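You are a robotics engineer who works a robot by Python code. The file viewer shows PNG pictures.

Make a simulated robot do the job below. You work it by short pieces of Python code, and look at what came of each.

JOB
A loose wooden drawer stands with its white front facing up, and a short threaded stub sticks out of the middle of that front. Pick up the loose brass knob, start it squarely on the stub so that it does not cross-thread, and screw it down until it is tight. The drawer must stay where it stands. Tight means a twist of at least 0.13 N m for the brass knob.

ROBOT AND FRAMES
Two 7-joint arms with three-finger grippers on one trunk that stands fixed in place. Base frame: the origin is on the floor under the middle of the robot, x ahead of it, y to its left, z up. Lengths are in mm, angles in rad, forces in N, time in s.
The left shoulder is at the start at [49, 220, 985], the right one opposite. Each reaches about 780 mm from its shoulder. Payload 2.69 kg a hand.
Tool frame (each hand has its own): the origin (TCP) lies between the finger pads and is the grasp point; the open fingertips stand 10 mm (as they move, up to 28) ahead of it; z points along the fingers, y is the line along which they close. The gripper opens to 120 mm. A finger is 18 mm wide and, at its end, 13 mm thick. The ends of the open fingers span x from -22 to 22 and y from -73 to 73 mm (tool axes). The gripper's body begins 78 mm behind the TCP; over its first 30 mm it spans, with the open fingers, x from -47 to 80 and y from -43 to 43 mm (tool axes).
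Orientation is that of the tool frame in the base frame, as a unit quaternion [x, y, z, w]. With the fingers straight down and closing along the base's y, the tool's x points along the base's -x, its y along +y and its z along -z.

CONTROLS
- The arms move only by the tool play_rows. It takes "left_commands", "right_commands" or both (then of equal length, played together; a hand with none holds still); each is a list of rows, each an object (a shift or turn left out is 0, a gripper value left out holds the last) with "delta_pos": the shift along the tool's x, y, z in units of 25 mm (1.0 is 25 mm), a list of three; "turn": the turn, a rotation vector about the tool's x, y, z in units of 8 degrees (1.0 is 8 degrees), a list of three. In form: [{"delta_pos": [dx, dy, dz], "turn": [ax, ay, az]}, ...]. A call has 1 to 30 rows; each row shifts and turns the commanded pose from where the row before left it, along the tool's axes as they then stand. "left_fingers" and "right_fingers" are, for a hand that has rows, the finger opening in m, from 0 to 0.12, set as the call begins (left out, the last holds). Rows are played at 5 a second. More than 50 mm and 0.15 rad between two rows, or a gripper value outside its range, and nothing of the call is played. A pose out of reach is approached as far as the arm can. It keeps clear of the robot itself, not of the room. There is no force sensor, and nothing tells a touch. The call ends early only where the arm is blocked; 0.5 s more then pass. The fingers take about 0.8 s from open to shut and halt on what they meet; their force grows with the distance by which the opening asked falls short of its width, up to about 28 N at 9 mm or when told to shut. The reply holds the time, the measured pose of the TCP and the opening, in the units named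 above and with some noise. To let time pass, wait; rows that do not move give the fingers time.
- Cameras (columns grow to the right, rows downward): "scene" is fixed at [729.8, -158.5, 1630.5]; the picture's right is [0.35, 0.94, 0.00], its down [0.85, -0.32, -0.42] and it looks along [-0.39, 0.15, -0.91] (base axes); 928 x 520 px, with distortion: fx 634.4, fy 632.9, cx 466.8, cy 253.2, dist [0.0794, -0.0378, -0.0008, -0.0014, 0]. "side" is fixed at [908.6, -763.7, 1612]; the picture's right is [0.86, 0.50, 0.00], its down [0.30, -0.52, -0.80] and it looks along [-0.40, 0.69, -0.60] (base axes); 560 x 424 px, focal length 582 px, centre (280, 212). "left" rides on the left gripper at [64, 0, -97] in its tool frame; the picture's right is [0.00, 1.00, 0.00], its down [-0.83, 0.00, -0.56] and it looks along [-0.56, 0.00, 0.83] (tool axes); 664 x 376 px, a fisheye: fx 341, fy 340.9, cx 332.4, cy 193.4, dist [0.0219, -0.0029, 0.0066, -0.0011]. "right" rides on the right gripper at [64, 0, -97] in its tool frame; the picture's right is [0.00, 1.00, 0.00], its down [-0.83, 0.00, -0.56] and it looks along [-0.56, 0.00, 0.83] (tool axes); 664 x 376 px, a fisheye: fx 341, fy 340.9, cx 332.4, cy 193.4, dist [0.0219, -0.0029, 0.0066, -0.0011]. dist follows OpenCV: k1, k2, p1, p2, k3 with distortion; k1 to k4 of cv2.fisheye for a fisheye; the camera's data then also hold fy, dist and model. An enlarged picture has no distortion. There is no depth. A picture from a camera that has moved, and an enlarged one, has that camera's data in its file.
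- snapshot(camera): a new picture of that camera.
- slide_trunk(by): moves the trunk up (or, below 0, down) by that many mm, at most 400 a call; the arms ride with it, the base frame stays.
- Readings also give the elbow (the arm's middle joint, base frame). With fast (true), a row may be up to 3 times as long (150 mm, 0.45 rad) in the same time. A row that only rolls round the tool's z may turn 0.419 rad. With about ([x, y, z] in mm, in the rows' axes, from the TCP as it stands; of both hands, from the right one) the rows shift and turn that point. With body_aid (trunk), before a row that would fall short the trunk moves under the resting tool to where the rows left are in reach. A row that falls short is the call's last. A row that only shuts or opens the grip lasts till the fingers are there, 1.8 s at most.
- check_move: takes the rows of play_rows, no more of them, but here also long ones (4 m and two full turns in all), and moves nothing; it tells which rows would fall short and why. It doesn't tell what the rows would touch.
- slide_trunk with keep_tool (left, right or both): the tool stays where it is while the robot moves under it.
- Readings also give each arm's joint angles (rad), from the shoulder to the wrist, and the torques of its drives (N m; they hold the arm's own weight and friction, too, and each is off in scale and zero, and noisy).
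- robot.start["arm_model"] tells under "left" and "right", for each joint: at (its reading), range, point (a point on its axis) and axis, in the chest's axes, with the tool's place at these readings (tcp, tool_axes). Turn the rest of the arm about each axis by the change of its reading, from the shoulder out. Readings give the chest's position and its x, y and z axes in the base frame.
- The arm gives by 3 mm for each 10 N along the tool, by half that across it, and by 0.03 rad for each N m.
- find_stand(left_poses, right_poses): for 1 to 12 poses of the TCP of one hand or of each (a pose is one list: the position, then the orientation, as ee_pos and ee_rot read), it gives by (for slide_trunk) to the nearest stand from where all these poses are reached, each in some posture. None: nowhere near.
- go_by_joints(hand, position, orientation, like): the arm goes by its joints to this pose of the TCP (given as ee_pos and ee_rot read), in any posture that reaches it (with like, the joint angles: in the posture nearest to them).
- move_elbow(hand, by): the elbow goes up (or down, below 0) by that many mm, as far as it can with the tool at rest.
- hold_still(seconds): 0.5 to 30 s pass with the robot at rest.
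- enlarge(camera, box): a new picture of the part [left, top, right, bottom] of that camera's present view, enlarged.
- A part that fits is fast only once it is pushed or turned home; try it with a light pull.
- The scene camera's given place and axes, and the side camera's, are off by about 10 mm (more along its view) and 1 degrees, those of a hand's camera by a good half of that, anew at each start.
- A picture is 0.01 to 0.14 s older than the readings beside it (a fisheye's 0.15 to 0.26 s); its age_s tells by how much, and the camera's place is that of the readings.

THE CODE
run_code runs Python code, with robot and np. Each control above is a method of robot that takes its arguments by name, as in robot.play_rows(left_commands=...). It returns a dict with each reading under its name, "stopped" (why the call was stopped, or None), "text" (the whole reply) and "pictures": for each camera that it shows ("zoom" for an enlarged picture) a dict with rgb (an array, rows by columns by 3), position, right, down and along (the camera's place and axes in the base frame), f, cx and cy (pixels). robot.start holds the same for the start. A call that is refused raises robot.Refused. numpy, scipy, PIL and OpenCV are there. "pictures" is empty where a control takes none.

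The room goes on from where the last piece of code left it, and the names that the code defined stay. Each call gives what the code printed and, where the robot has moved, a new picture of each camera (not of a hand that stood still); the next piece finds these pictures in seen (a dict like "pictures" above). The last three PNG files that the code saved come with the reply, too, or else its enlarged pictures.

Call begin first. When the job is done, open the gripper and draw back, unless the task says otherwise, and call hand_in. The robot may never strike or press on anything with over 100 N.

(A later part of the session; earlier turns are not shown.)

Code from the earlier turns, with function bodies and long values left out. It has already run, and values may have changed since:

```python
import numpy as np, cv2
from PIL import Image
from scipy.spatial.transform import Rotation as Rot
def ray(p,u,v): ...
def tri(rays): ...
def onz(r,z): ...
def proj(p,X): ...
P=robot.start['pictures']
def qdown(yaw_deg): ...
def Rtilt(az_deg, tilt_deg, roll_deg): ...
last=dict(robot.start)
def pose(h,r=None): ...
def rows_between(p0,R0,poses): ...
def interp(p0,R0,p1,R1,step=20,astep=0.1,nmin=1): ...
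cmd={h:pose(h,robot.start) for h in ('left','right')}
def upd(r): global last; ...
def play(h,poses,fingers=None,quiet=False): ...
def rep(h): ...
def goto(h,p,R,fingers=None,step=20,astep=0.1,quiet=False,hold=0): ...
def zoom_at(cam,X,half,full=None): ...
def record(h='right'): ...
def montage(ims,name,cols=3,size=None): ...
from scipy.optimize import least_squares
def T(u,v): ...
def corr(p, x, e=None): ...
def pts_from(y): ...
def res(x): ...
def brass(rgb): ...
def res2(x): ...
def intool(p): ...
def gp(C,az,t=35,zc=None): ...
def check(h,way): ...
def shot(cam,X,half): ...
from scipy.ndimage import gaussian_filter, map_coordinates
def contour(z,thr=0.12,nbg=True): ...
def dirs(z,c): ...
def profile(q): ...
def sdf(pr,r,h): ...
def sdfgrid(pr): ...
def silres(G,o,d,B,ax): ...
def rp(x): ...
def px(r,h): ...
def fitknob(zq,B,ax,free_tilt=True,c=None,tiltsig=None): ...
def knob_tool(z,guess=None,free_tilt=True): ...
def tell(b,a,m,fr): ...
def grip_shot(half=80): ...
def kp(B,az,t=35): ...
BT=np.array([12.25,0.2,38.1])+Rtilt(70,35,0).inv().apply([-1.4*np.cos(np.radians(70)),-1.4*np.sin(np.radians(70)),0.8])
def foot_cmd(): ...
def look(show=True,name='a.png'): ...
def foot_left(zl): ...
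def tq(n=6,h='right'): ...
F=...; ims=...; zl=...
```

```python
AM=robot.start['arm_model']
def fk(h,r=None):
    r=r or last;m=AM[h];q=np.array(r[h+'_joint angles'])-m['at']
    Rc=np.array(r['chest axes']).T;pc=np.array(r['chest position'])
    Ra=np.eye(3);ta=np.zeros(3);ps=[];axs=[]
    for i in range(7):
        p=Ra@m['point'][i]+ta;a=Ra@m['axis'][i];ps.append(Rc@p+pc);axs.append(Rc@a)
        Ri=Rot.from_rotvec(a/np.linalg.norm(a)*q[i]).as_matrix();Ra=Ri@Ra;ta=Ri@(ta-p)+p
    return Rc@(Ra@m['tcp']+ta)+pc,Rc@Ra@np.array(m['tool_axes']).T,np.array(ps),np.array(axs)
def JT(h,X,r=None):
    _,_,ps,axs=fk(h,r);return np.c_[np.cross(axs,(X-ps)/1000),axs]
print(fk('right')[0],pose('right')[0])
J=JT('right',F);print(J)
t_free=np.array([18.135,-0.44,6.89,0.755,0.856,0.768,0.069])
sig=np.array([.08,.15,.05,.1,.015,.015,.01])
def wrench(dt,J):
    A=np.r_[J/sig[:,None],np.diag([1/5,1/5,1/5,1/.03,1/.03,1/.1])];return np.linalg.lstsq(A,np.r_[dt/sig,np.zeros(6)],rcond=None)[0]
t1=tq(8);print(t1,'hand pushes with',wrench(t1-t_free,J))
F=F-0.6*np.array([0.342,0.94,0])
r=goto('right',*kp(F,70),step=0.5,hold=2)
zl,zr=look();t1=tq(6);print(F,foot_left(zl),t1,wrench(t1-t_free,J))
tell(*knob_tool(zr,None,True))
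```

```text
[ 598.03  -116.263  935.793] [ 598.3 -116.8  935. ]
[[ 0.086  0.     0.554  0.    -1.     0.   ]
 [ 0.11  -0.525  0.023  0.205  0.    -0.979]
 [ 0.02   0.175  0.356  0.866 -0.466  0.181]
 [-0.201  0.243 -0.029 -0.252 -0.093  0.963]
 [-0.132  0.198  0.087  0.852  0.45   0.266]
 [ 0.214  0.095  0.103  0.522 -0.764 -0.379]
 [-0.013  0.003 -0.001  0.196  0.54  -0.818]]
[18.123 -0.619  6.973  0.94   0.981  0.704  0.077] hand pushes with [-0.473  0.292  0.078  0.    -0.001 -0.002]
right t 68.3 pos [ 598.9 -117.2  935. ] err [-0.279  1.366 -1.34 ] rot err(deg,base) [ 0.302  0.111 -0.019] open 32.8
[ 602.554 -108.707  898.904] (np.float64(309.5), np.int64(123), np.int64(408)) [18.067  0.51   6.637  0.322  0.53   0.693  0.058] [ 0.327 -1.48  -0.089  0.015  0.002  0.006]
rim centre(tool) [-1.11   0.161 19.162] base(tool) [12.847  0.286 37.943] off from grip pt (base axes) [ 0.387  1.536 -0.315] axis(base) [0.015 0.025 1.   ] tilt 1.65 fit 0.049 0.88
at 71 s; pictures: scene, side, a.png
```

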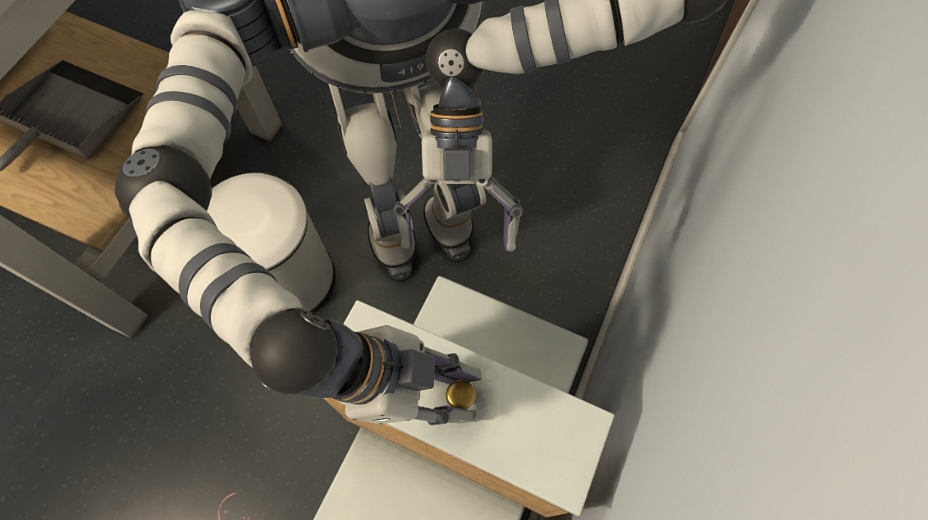

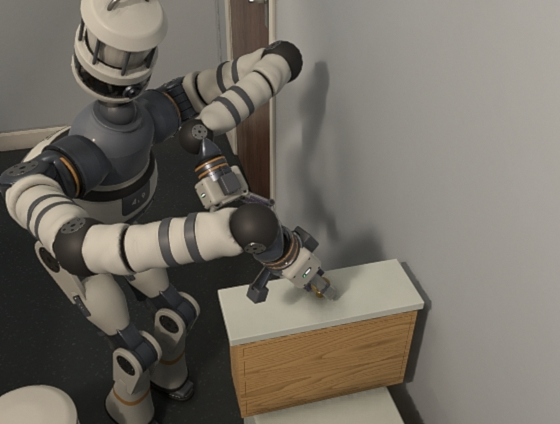

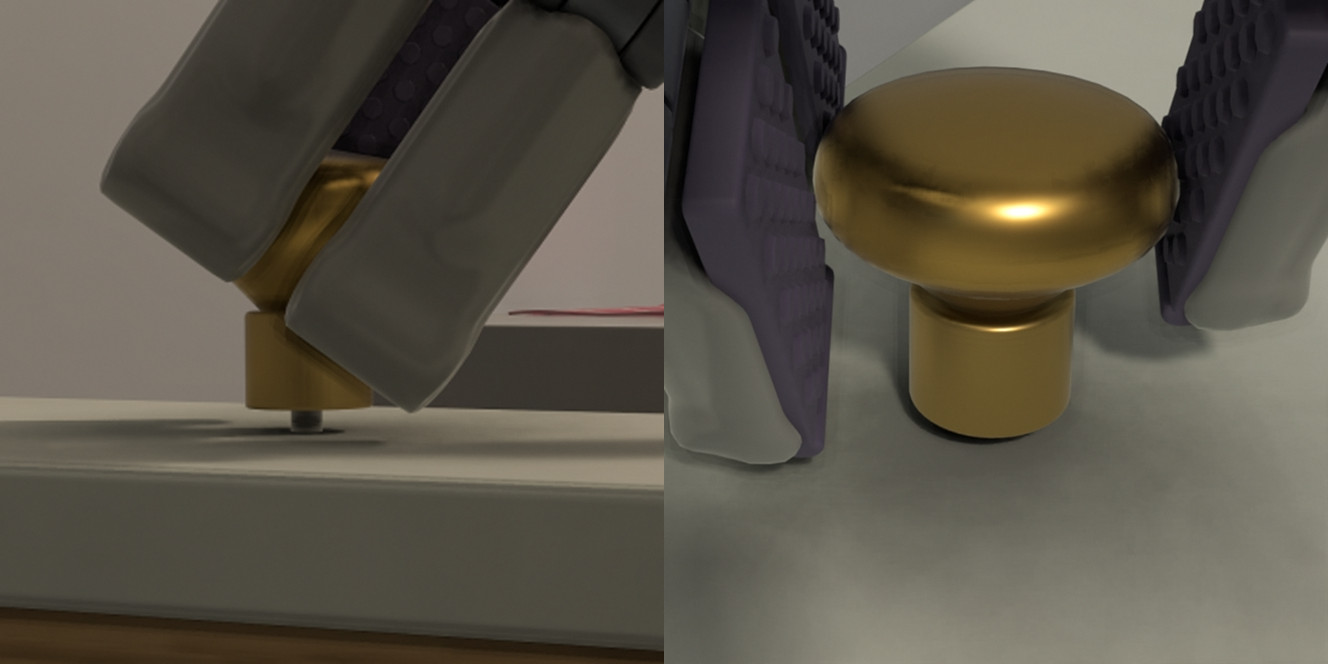

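```python
p,R=cmd['right']
# update foot in tool for the 1 degree slip
BT=BT+np.array([0.4,0.05,-0.2]);F=foot_cmd()
F=F+0.4*np.array([0.342,0.94,0])+0.1*np.array([0.94,-0.342,0])
ims=[]
for dz in (0,-0.6,-0.6):
    F=F+[0,0,dz]
    r=goto('right',*kp(F,70,36),step=0.5,astep=0.006,hold=2)
    zl,zr=look(False);t1=tq(5);print(F,foot_left(zl),t1,wrench(t1-t_free,J))
    tell(*knob_tool(zr,None,True))
    ims+=[zl['rgb'][::-1,::-1][200:520,100:540],zr['rgb'][::-1,::-1][230:550,110:550]]
montage(ims,'a.png',2)
```

```text
right t 72.6 pos [ 600.2 -117.7  934.5] err [ 1.014  1.137 -1.66 ] rot err(deg,base) [-0.07   0.275 -0.039] open 32.8
[ 602.587 -108.764  898.838] (np.float64(309.5), np.int64(123), np.int64(414)) [18.03   0.108  6.832  0.46   0.614  1.006  0.064] [ 1.3   -0.318 -0.243  0.018  0.    -0.012]
rim centre(tool) [-1.019  0.171 19.047] base(tool) [12.846  0.275 37.897] off from grip pt (base axes) [ 0.332  1.411 -0.248] axis(base) [0.006 0.004 1.   ] tilt 0.42 fit 0.051 0.9
right t 76.0 pos [ 598.8 -117.9  934.6] err [-0.386  0.937 -0.96 ] rot err(deg,base) [0.254 0.192 0.041] open 32.8
[ 602.587 -108.764  898.238] (np.float64(305.5), np.int64(123), np.int64(410)) [17.506 -0.442  6.546  0.77   0.752  0.686  0.076] [ 0.108  0.029 -1.078  0.002  0.    -0.008]
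rim centre(tool) [-1.046  0.168 19.151] base(tool) [12.914  0.283 37.931] off from grip pt (base axes) [ 0.362  1.488 -0.317] axis(base) [0.008 0.009 1.   ] tilt 0.69 fit 0.048 0.89
right t 79.4 pos [ 598.8 -117.8  934.6] err [-0.386  1.037 -0.36 ] rot err(deg,base) [0.164 0.13  0.012] open 32.8
[ 602.587 -108.764  897.638] (np.float64(306.5), np.int64(123), np.int64(417)) [17.578 -0.41   6.642  0.786  0.778  0.684  0.08 ] [ 0.003  0.002 -0.87   0.004  0.    -0.011]
rim centre(tool) [-1.044  0.166 19.157] base(tool) [12.983  0.277 37.887] off from grip pt (base axes) [ 0.366  1.49  -0.323] axis(base) [0.009 0.012 1.   ] tilt 0.87 fit 0.048 0.88
at 82 s; pictures: scene, side, a.png
```

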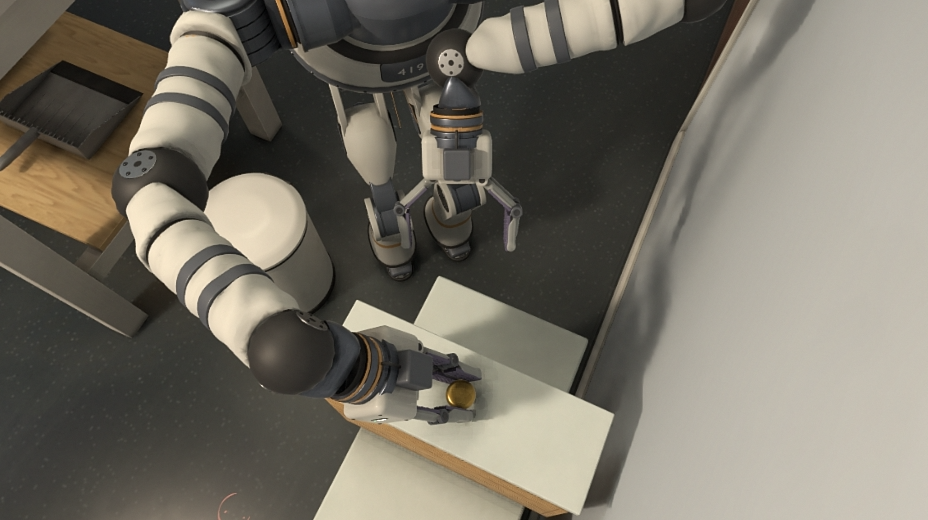

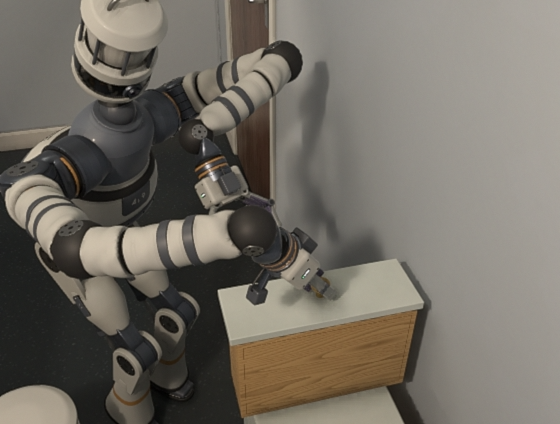

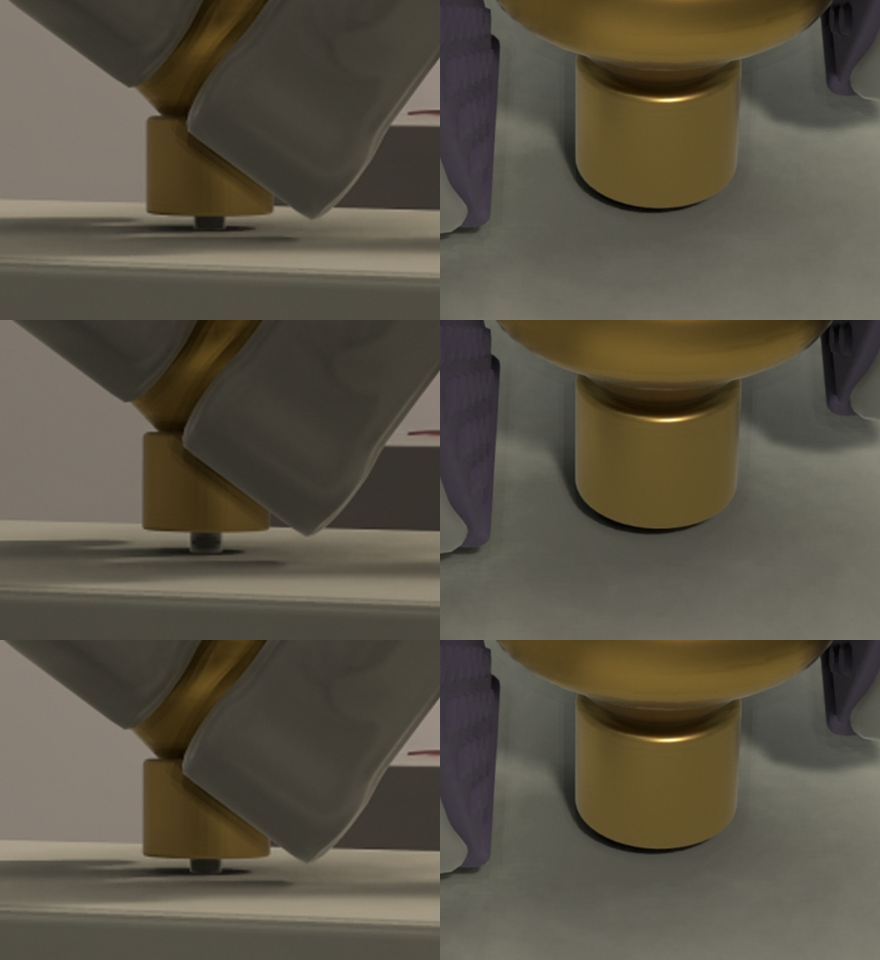

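```python
ims=[]
for dz in (-0.6,-0.6,-0.6):
    F=F+[0,0,dz]
    r=goto('right',*kp(F,70,36),step=0.5,astep=0.006,hold=2)
    zl,zr=look(False);t1=tq(4);w=wrench(t1-t_free,J);print(F,foot_left(zl),t1,w)
    tell(*knob_tool(zr,None,True))
    ims+=[zl['rgb'][::-1,::-1][200:520,100:540],zr['rgb'][::-1,::-1][230:550,110:550]]
    if w[2]<-2.5: break
montage(ims,'a.png',2)
```

```text
right t 82.8 pos [ 598.8 -117.8  934.6] err [-0.386  1.037  0.24 ] rot err(deg,base) [0.164 0.13  0.012] open 32.8
[ 602.587 -108.764  897.038] (np.float64(306.5), np.int64(123), np.int64(417)) [17.595 -0.315  6.65   0.705  0.775  0.69   0.08 ] [ 0.034 -0.082 -0.818  0.014  0.004 -0.008]
rim centre(tool) [-1.048  0.17  19.153] base(tool) [12.992  0.273 37.873] off from grip pt (base axes) [ 0.362  1.492 -0.317] axis(base) [0.009 0.013 1.   ] tilt 0.9 fit 0.051 0.88
right t 85.9 pos [ 599.  -118.2  934.7] err [-0.186  0.637  0.94 ] rot err(deg,base) [0.378 0.014 0.001] open 32.8
[ 602.587 -108.764  896.438] (np.float64(309.5), np.int64(123), np.int64(417)) [16.565  0.78   5.585  0.225  0.21   0.427  0.09 ] [ 0.476 -1.832 -2.824  0.027  0.006 -0.028]
rim centre(tool) [-1.037  0.178 19.147] base(tool) [13.032  0.278 37.845] off from grip pt (base axes) [ 0.35   1.483 -0.318] axis(base) [0.01  0.014 1.   ] tilt 0.99 fit 0.049 0.87
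at 88 s; pictures: scene, side, a.png
```

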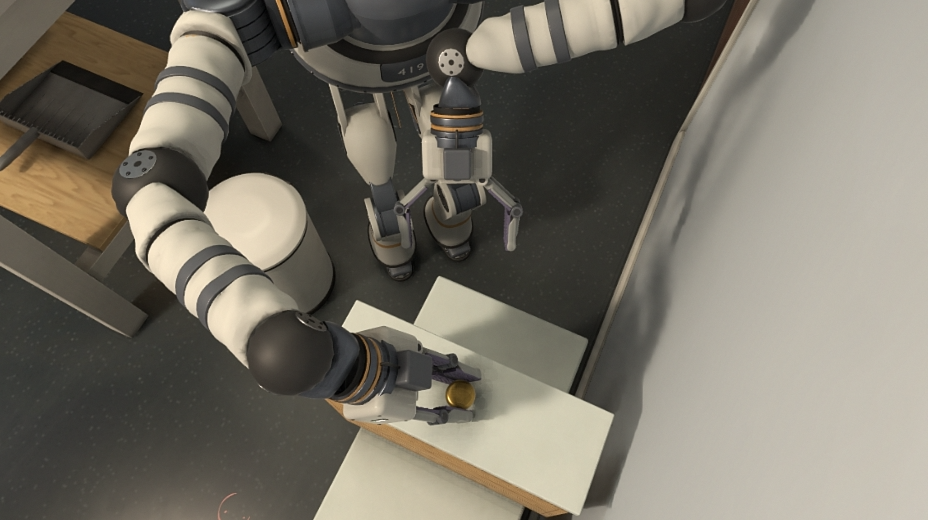

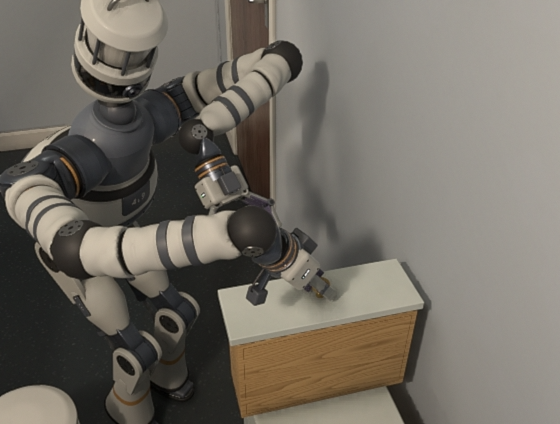

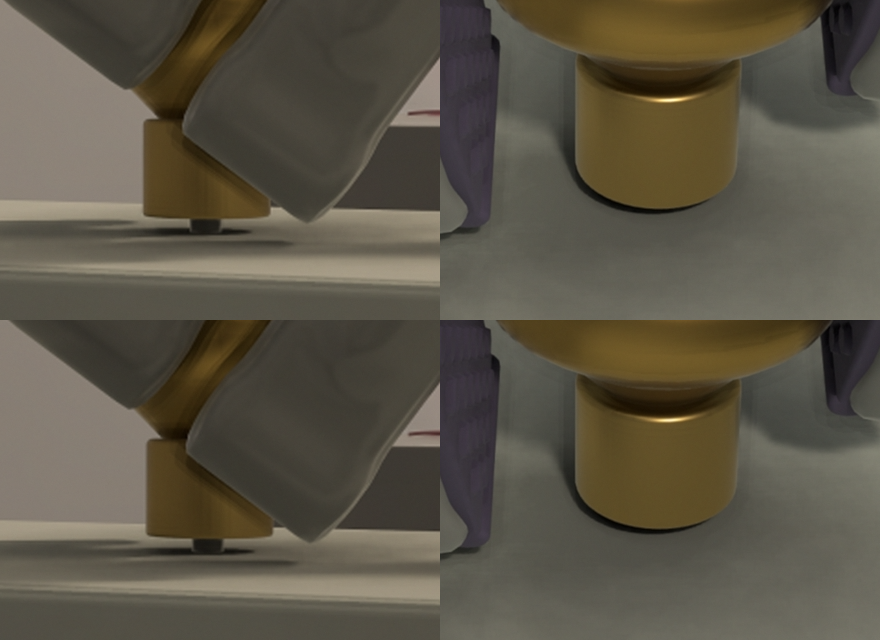

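```python
SC0=P['scene']
cn=[np.array(c,float) for c in ((358,301),(309,386),(579,514),(614,414))]
samples=[]
ctr=np.mean(cn,0)
for a,b in zip(cn,cn[1:]+cn[:1]):
    L=np.linalg.norm(b-a);t=(b-a)/L;n=np.array([-t[1],t[0]])
    if n@(a-ctr)<0:n=-n
    for s in np.arange(6,L-6,2): samples.append((a+t*s,n,t))
def edges(rgb,off=None):
    g=gaussian_filter(rgb[...,2].astype(float),0.8);out=[]
    ss=np.arange(-7,7.01,.25)
    for k,(p,n,t) in enumerate(samples):
        pr=np.mean([map_coordinates(g,(p+t*j+ss[:,None]*n).T[::-1],order=1,mode='nearest') for j in (-1,0,1)],0)
        d=-np.gradient(pr);i=int(np.argmax(d));lo,hi=max(0,i-5),min(len(ss),i+6);w=np.maximum(d[lo:hi]-0.4*d[i],0)
        out.append(((ss[lo:hi]*w).sum()/(w.sum()+1e-9),d[i]*4))
    return np.array(out)
E0=edges(SC0['rgb'])
W0=np.array([onz(ray(SC0,*(p+n*e)),895) for (p,n,t),e in zip(samples,E0[:,0])])[:,:2]
WN=np.array([onz(ray(SC0,*(p+n*(e+1))),895) for (p,n,t),e in zip(samples,E0[:,0])])[:,:2]-W0
WT=np.array([onz(ray(SC0,*(p+t+n*e)),895) for (p,n,t),e in zip(samples,E0[:,0])])[:,:2]-W0
NN=np.c_[-WT[:,1],WT[:,0]];NN/=np.linalg.norm(NN,axis=1)[:,None];NN*=np.sign((NN*WN).sum(1))[:,None]
C00=onz(ray(SC0,461,399),895)[:2]
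def drawer(pic=None):
    pic=pic or robot.snapshot(camera='scene')['pictures']['scene']
    E=edges(pic['rgb']);ok=(E0[:,1]>10)&(E[:,1]>0.45*E0[:,1])
    d=(E[:,0]-E0[:,0])*(NN*WN).sum(1);rel=W0-C00
    A=np.c_[NN,np.radians(1)*(NN[:,1]*rel[:,0]-NN[:,0]*rel[:,1])]
    s=least_squares(lambda x:(A@x-d)[ok],np.zeros(3),loss='soft_l1',f_scale=0.2)
    s=least_squares(lambda x:(A@x-d)[ok],s.x,loss='cauchy',f_scale=0.15)
    return np.r_[s.x,(abs(s.fun)<.3).sum()]
print('drawer dx,dy,deg,n',drawer())
F=F+0.3*np.array([0.342,0.94,0])+[0,0,0.1]
AZ=70
def turn_to(az1,dz=0,t=36,step=3.0,dF=(0,0,0),fingers=None,quiet=True):
    global AZ,F
    n=max(1,int(np.ceil(abs(az1-AZ)/step)));dF=np.array(dF,float)+[0,0,dz]
    ps=[kp(F+dF*i/n,AZ+(az1-AZ)*i/n,t) for i in range(1,n+1)]
    r=play('right',ps+[ps[-1]],fingers,quiet=quiet);AZ=az1;F=F+dF
    return r
r=turn_to(40,quiet=False)
zl,zr=look();print(foot_left(zl),tq(3),drawer());tell(*knob_tool(zr,None,True))
```

```text
drawer dx,dy,deg,n [ -0.156  -0.206   0.016 256.   ]
right t 90.3 pos [ 594.4 -114.1  933.1] err [-0.308  1.405 -0.76 ] rot err(deg,base) [ 0.26  -0.157  0.297] open 32.5
Traceback (most recent call last):
  File "code31", line 42, in <module>
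    zl,zr=look();print(foot_left(zl),tq(3),drawer());tell(*knob_tool(zr,None,True))
                       ~~~~~~~~~^^^^
  File "code25", line 5, in foot_left
    rows=np.where(m[:,200:420].sum(1)>70)[0];y1=rows.max()
                                                ~~~~~~~~^^
ValueError: zero-size array to reduction operation maximum which has no identity
at 90 s; pictures: scene, right, side, a.png
```

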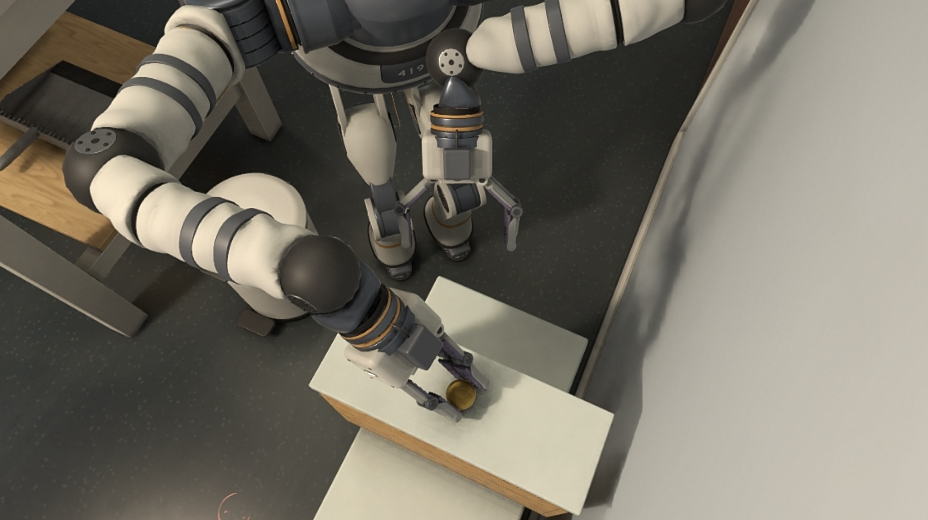

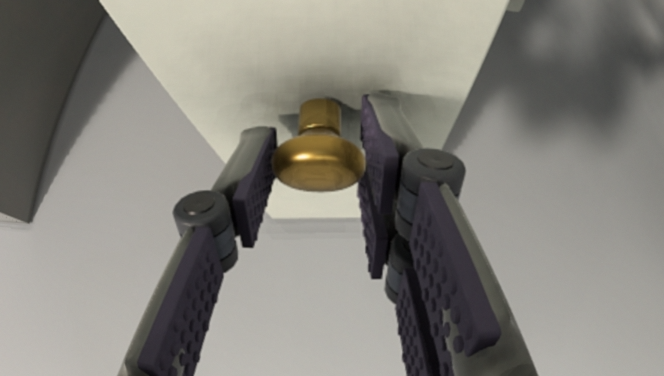

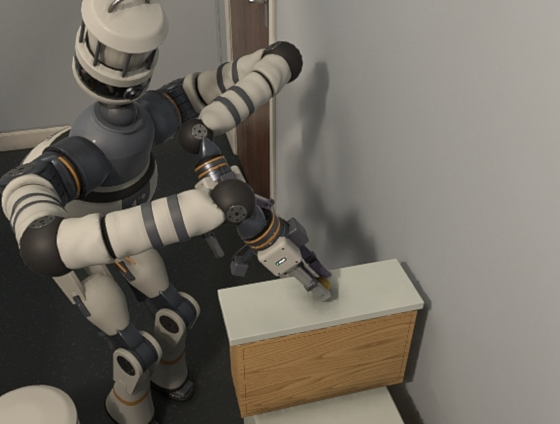

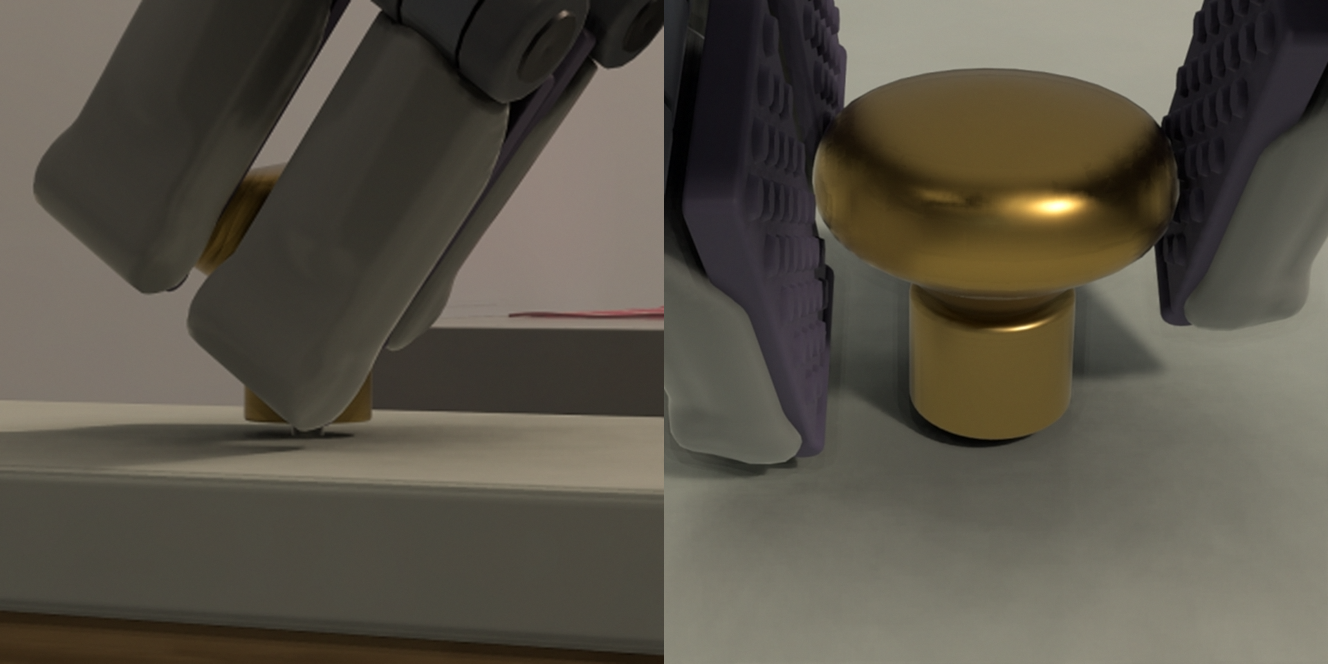

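```python
print(tq(2),drawer());tell(*knob_tool(zr,None,True))
ims=[]
for a in (10,-20,-50):
    r=turn_to(a,dz=-0.05,quiet=False)
    zl,zr=look(False);d=drawer();print(a,tq(2),'drawer',d);tell(*knob_tool(zr,None,True))
    ims+=[zl['rgb'][::-1,::-1][200:520,100:540],zr['rgb'][::-1,::-1][230:550,110:550]]
    if r['stopped'] or np.hypot(*d[:2])>2.5 or abs(d[2])>1: break
montage(ims,'a.png',2)
```

```text
[14.97  -0.01   6.54  -0.635  0.06   0.44   0.115] [ -0.369  -0.001   0.025 277.   ]
rim centre(tool) [-1.044  0.187 19.18 ] base(tool) [13.083  0.228 37.834] off from grip pt (base axes) [ 1.059  1.132 -0.341] axis(base) [0.016 0.011 1.   ] tilt 1.14 fit 0.055 0.88
right t 93.8 pos [ 591.5 -109.8  934.1] err [-0.765  0.774  0.29 ] rot err(deg,base) [ 0.029  0.115 -0.097] open 32.5
10 [16.09  -0.42   7.965 -1.085 -0.18   0.775  0.075] drawer [ -0.393  -0.035  -0.126 289.   ]
rim centre(tool) [-0.896  0.183 18.843] base(tool) [12.99   0.135 37.677] off from grip pt (base axes) [ 1.17   0.393 -0.155] axis(base) [0.007 0.003 1.   ] tilt 0.42 fit 0.059 0.89
right t 97.1 pos [ 592.1 -104.6  934.8] err [-0.516  0.481  1.04 ] rot err(deg,base) [0.181 0.018 0.079] open 32.5
-20 [16.235  0.395  6.92  -1.305 -0.195  0.3    0.05 ] drawer [ -0.662  -0.088  -0.134 314.   ]
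rim centre(tool) [-0.852  0.208 18.714] base(tool) [13.04   0.144 37.544] off from grip pt (base axes) [ 1.114 -0.184 -0.076] axis(base) [0.008 0.    1.   ] tilt 0.45 fit 0.056 0.85
right t 100.5 pos [595.7 -98.6 933.4] err [ 0.034  1.9   -0.31 ] rot err(deg,base) [ 0.196 -0.081 -0.053] open 32.5
-50 [15.795  0.31   4.91  -1.195  0.15   0.425  0.065] drawer [ -0.548   0.645  -0.354 330.   ]
rim centre(tool) [-0.364  0.203 17.382] base(tool) [13.247  0.113 36.416] off from grip pt (base axes) [0.111 0.183 0.714] axis(base) [-0.002  0.008  1.   ] tilt 0.49 fit 0.081 0.85
at 102 s; pictures: scene, right, side, a.png
```

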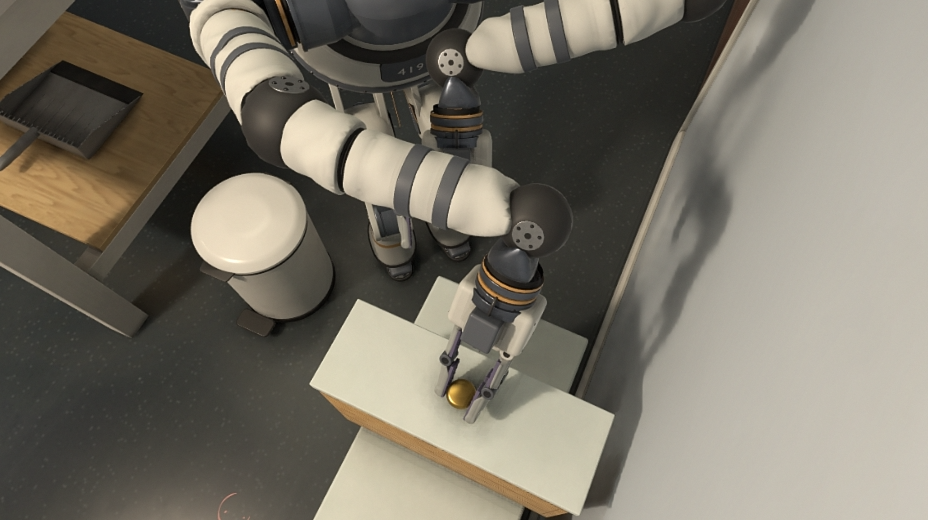

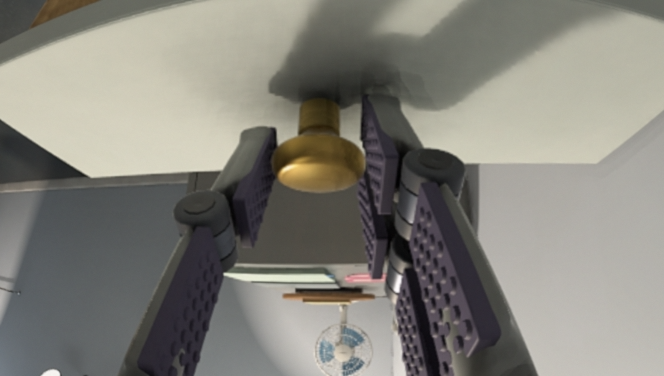

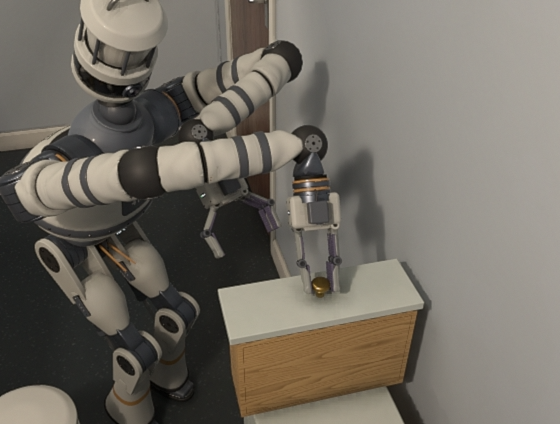

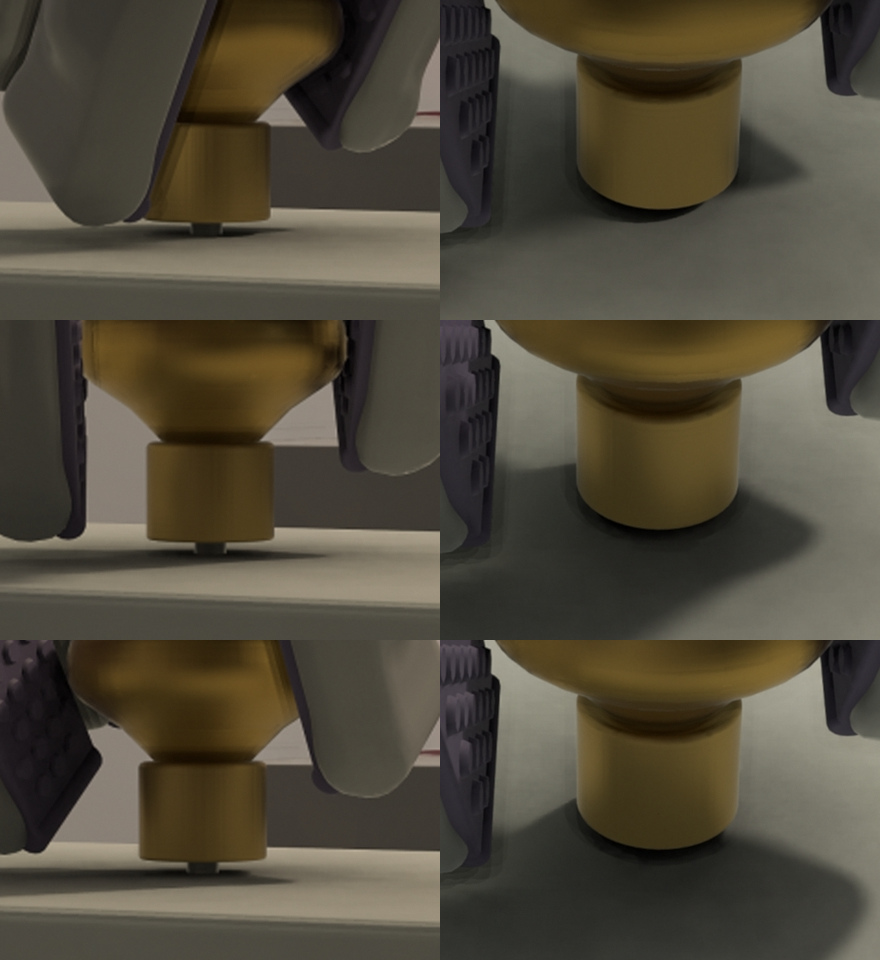

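```python
F=F+[0,0,1.0]
r=goto('right',*kp(F,AZ,36),hold=1)
r=goto('right',*kp(F,AZ,36),hold=3,fingers=46)
zl,zr=look();print(foot_left(zl),'drawer',drawer());tell(*knob_tool(zr,None,True))
def gap_profile(zl):
    im=zl['rgb'][::-1,::-1].astype(float)
    xc,w,y1=foot_left(zl)
    return im[y1-10:y1+30,int(xc)-8:int(xc)+9].mean(1)
Image.fromarray(cv2.resize(zl['rgb'][::-1,::-1][380:460,220:390].copy(),None,fx=6,fy=6,interpolation=cv2.INTER_CUBIC)).save('b.png')
```

```text
right t 102.0 pos [595.7 -98.6 933.4] err [ 0.034  1.9   -1.31 ] rot err(deg,base) [ 0.196 -0.081 -0.053] open 32.5
right t 103.4 pos [595.5 -98.7 933.6] err [-0.166  1.8   -1.11 ] rot err(deg,base) [ 0.196 -0.081 -0.053] open 46.6
(np.float64(302.0), np.int64(122), np.int64(420)) drawer [ -0.536   0.749  -0.379 325.   ]
rim centre(tool) [-0.667 -0.303 17.723] base(tool) [12.964 -0.38  36.743] off from grip pt (base axes) [ 0.01  -0.483  0.616] axis(base) [-0.002  0.007  1.   ] tilt 0.42 fit 0.092 0.89
at 103 s; pictures: scene, right, side, a.png, b.png
```

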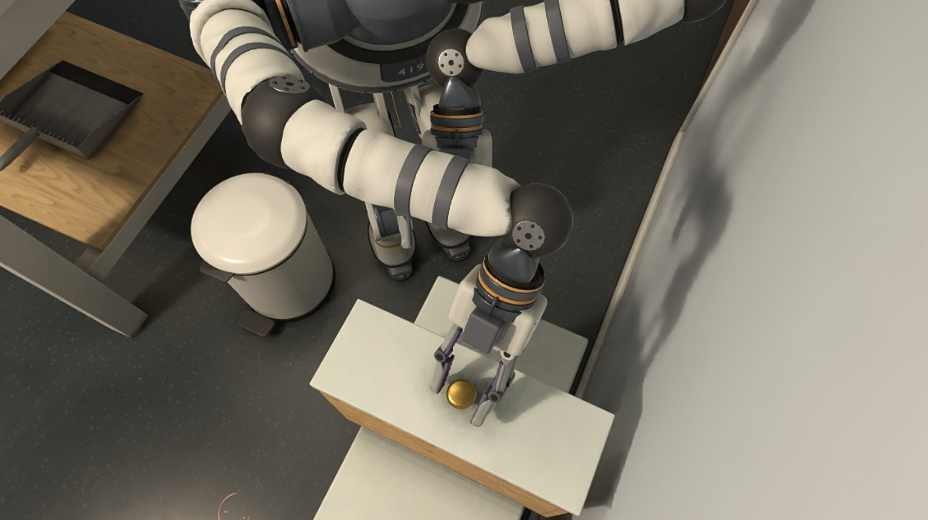

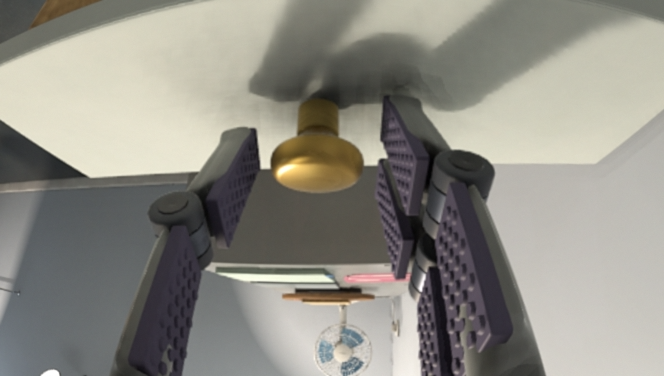

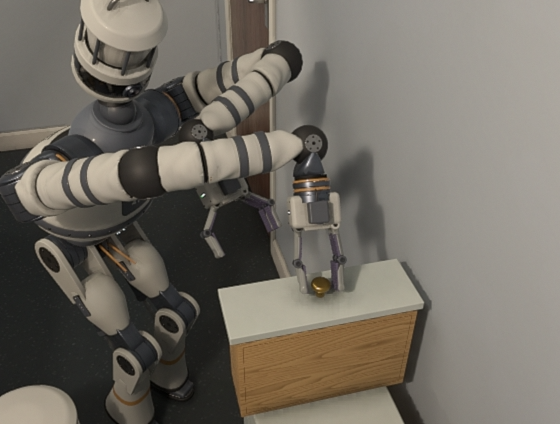

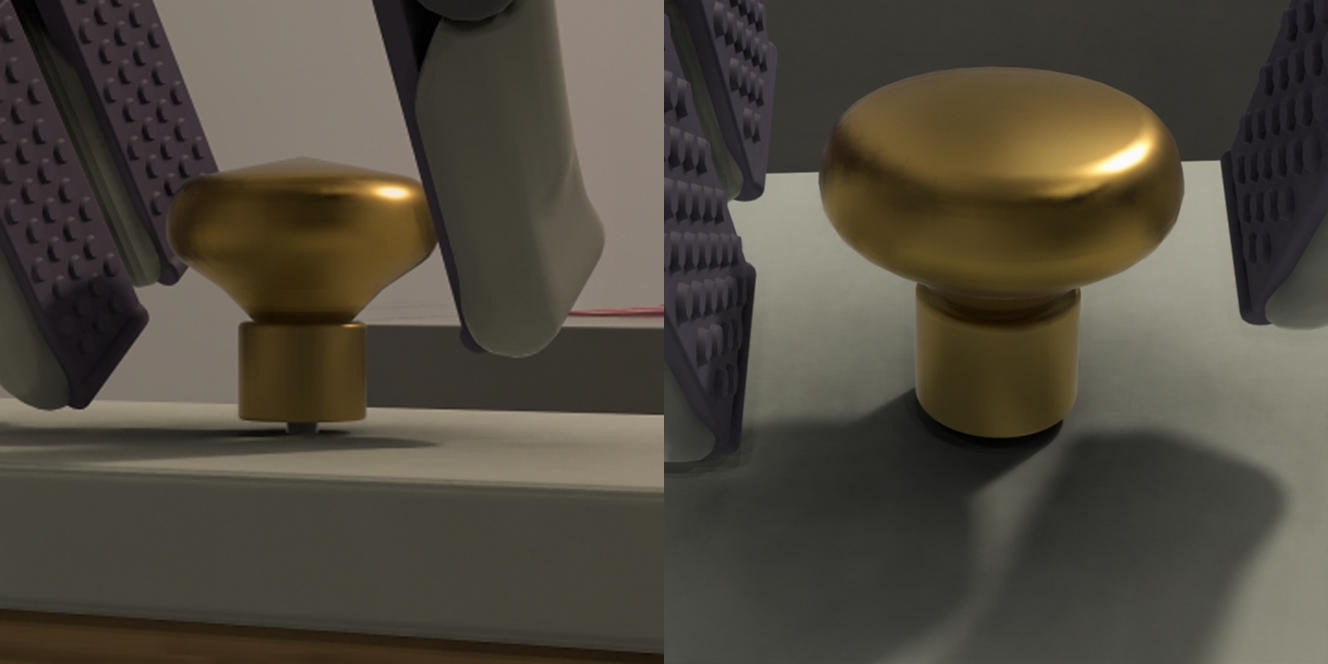

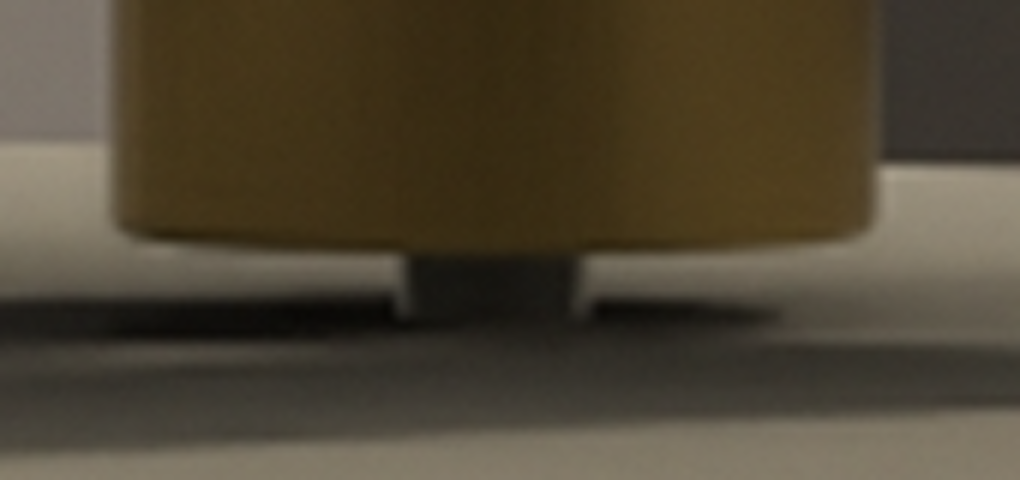

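```python
RC=np.array([0,0.2,19.0]);CB=np.array([0.69,0,-1.46]);TL=31
CW=np.array([F[0],F[1],897.4+23.4])
def cp(C,az,t=None):
    R=Rtilt(az,TL if t is None else t,0);return np.array(C,float)-R.apply(RC),R
def sweep(az1,dC=(0,0,0),step=3.0,fingers=None,quiet=True,hold=1):
    global AZ,CW
    n=max(1,int(np.ceil(abs(az1-AZ)/step)));dC=np.array(dC,float)
    ps=[cp(CW+dC*i/n,AZ+(az1-AZ)*i/n) for i in range(1,n+1)]
    r=play('right',ps+[ps[-1]]*hold,fingers,quiet=quiet);AZ=az1;CW=CW+dC
    return r
def offset():
    zr=robot.enlarge(camera='right',box=[240,50,400,210])['pictures']['zoom']
    b,a,m,fr=knob_tool(zr,RC,False);R=cmd['right'][1]
    return R.apply(b+a*23.4+CB-RC)
def subedge(col,y0,y1,sign):
    d=sign*np.gradient(gaussian_filter(col,1.0));seg=d[y0:y1];i=int(np.argmax(seg));lo,hi=max(0,i-3),min(len(seg),i+4)
    w=np.maximum(seg[lo:hi]-0.3*seg[i],0);return y0+(np.arange(lo,hi)*w).sum()/(w.sum()+1e-9),seg[i]
def gauge(zl):
    im=zl['rgb'][::-1,::-1].astype(float);xc,w,y1=foot_left(zl);xc=int(xc)
    rb=im[...,0]-im[...,2];g=im[...,1]
    yf=np.mean([subedge(g[:,x-3:x+4].mean(1),y1-6,y1+6,1)[0] for x in (xc-35,xc-25,xc+25,xc+35)])
    ysh=np.mean([subedge(im[:,x-2:x+3,0].mean(1),y1-108,y1-88,1)[0] for x in (xc-30,xc-15,xc,xc+15,xc+30)])
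    def line(y0,y1,sign,xs):
        E=np.array([subedge(g[:,x-2:x+3].mean(1),y0,y1,sign) for x in xs])
        s=least_squares(lambda p:p[0]+p[1]*(xs-xc)-E[:,0],[np.median(E[:,0]),0.02],loss='soft_l1',f_scale=.5)
        s=least_squares(lambda p:p[0]+p[1]*(xs-xc)-E[:,0],s.x,loss='cauchy',f_scale=.3);return s.x[0]
    far=line(392,420,1,np.r_[10:xc-70:6,xc+70:650:6]);bot=line(595,662,-1,np.arange(10,650,6))
    return np.array([yf,ysh,far,bot,xc])
print(gauge(zl))
r=goto('right',*cp(CW,AZ),step=1,astep=0.03,hold=1)
print(AZ,offset())
for a in (-20,10,40,70):
    r=sweep(a,step=6);print(a,offset(),pose('right')[0]-cmd['right'][0],drawer())
zl,zr=look();print(gauge(zl))
```

```text
[421.738 324.938 405.291 628.688 302.   ]
right t 104.3 pos [ 595.8 -101.   937. ] err [-0.446  0.114 -0.086] rot err(deg,base) [ 0.105 -0.002  0.079] open 46.6
-50 [-1.064  1.21   0.405]
-20 [-1.022 -0.135  0.676] [-0.325  2.723  0.114] [ -0.526   0.73   -0.374 303.   ]
10 [-0.812 -1.978 -0.522] [-0.287  2.278  1.214] [ -0.53    0.719  -0.368 292.   ]
40 [ 0.205 -0.707 -0.982] [-0.422  1.525  0.714] [ -0.515   0.693  -0.357 269.   ]
70 [ 0.113 -1.311 -1.299] [-2.23   2.146  0.314] [ -0.522   0.697  -0.362 248.   ]
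[425.511 330.255 410.078 631.117 300.   ]
at 111 s; pictures: scene, right, side, a.png
```

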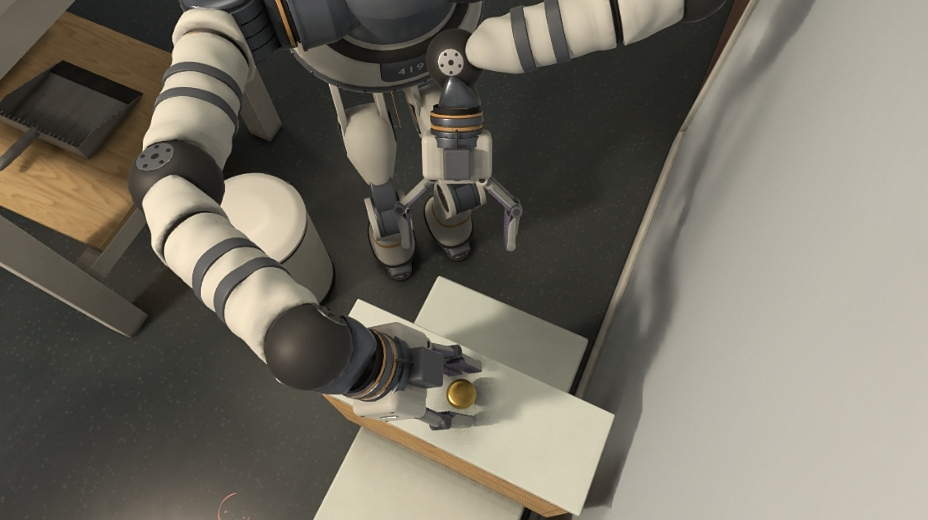

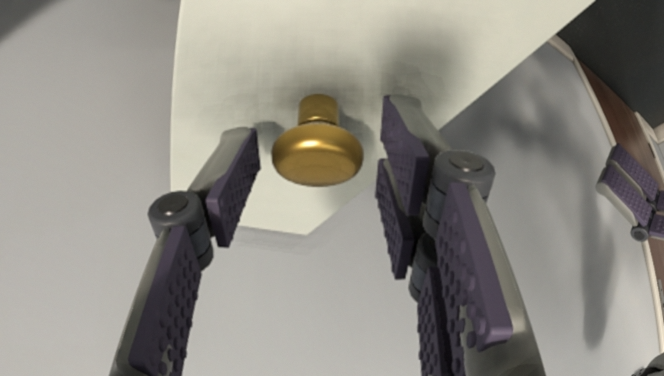

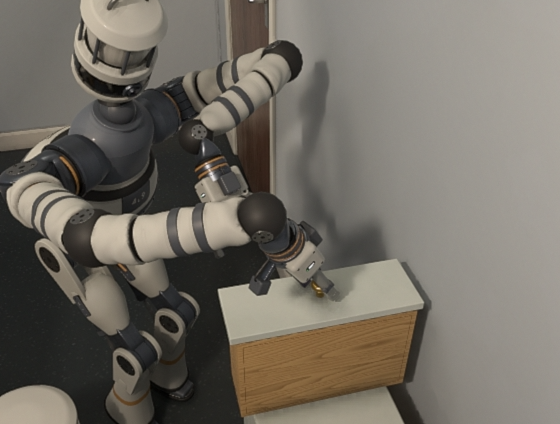

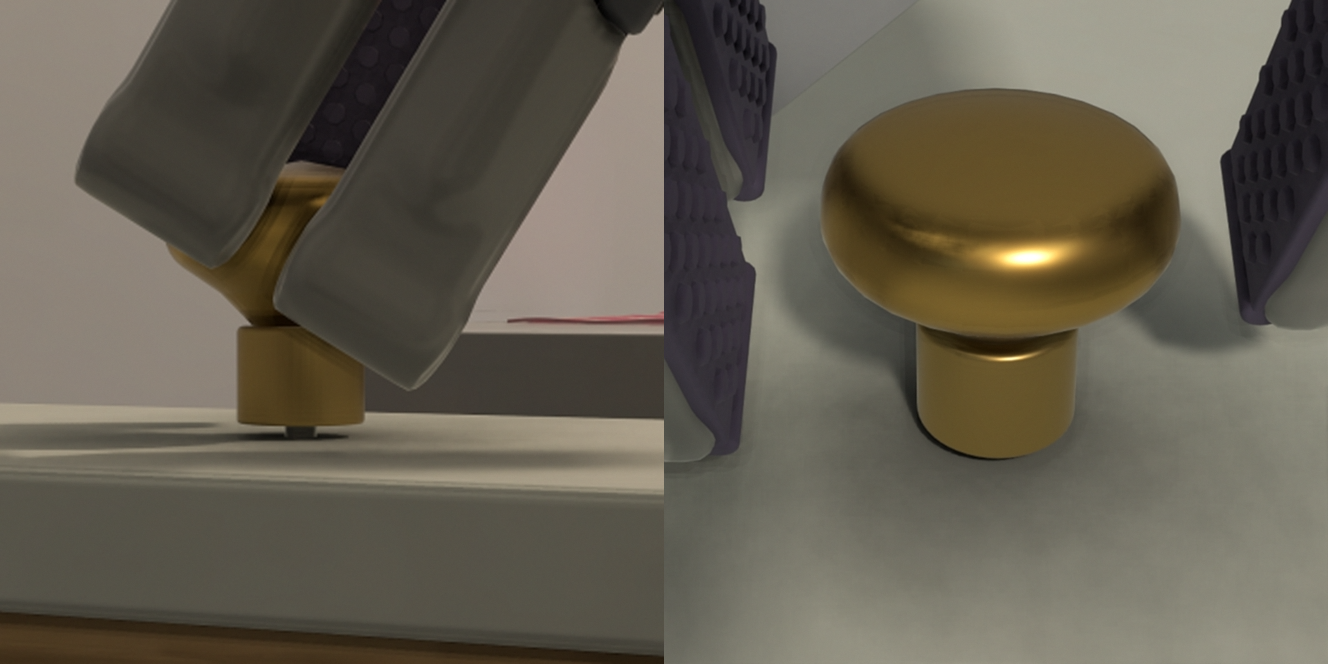

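```python
def gapmm(zl):
    g=gauge(zl);return round(1.86+(0.57*g[2]+0.43*g[3]-g[0]-79.6)/7.9,3)
def center(tol=0.6,n=2):
    for i in range(n):
        o=offset()
        if np.abs(o).max()<tol: break
        sweep(AZ,dC=np.clip(o*0.8,-2,2),hold=1)
    return offset()
TOT=120
sweep(73);sweep(69)
print('off',offset(),CW);print('after',center(),CW)
r=sweep(AZ,fingers=29,hold=3);print(last['right_opening'],'drawer',drawer(),'off',offset())
for a in (40,10,-20,-51):
    r=sweep(a,dC=[0,0,-0.06],step=3);d=drawer()
    print(a,last['right_joint torques'],pose('right')[0]-cmd['right'][0],'drawer',d,'off',offset())
    if r['stopped'] or np.hypot(*d[:2])>3 or abs(d[2])>1.5: break
TOT+=69-AZ
r=sweep(AZ,fingers=46,hold=3)
zl,zr=look();print('total',TOT,'gap',gapmm(zl),gauge(zl),'drawer',drawer(),'off',offset())
```

```text
off [ 0.462 -1.948 -1.291] [ 602.689 -108.482  920.8  ]
after [-0.165  0.492  0.029] [ 603.261 -110.943  918.909]
33.3 drawer [  0.277  -0.055  -0.442 253.   ] off [0.257 0.434 0.62 ]
40 [16.92, -0.48, 7.09, -0.75, -0.23, 0.88, 0.1] [-1.093  2.086  0.365] drawer [  0.532  -0.398  -0.425 277.   ] off [0.502 0.339 0.582]
10 [16.99, 0.28, 6.93, -1.2, -0.48, 0.41, 0.11] [-0.759  2.739  1.625] drawer [  0.741  -0.403  -0.948 283.   ] off [0.319 0.063 0.674]
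-20 [16.98, 1.42, 6.15, -1.8, -0.76, 0.43, 0.12] [0.103 1.684 1.485] drawer [  1.038  -1.412  -0.963 272.   ] off [ 0.066 -0.076  0.914]
-51 [18.16, 2.56, 3.46, -2.14, -0.81, -0.05, 0.09] [-1.447  3.464  0.945] drawer [ -0.021  -0.835  -0.971 312.   ] off [-0.611  0.624  1.477]
total 240 gap 1.694 [427.665 331.03  410.358 632.68  304.   ] drawer [ -1.347   0.528  -0.983 312.   ] off [-3.208  2.755  0.902]
at 126 s; pictures: scene, right, side, a.png
```

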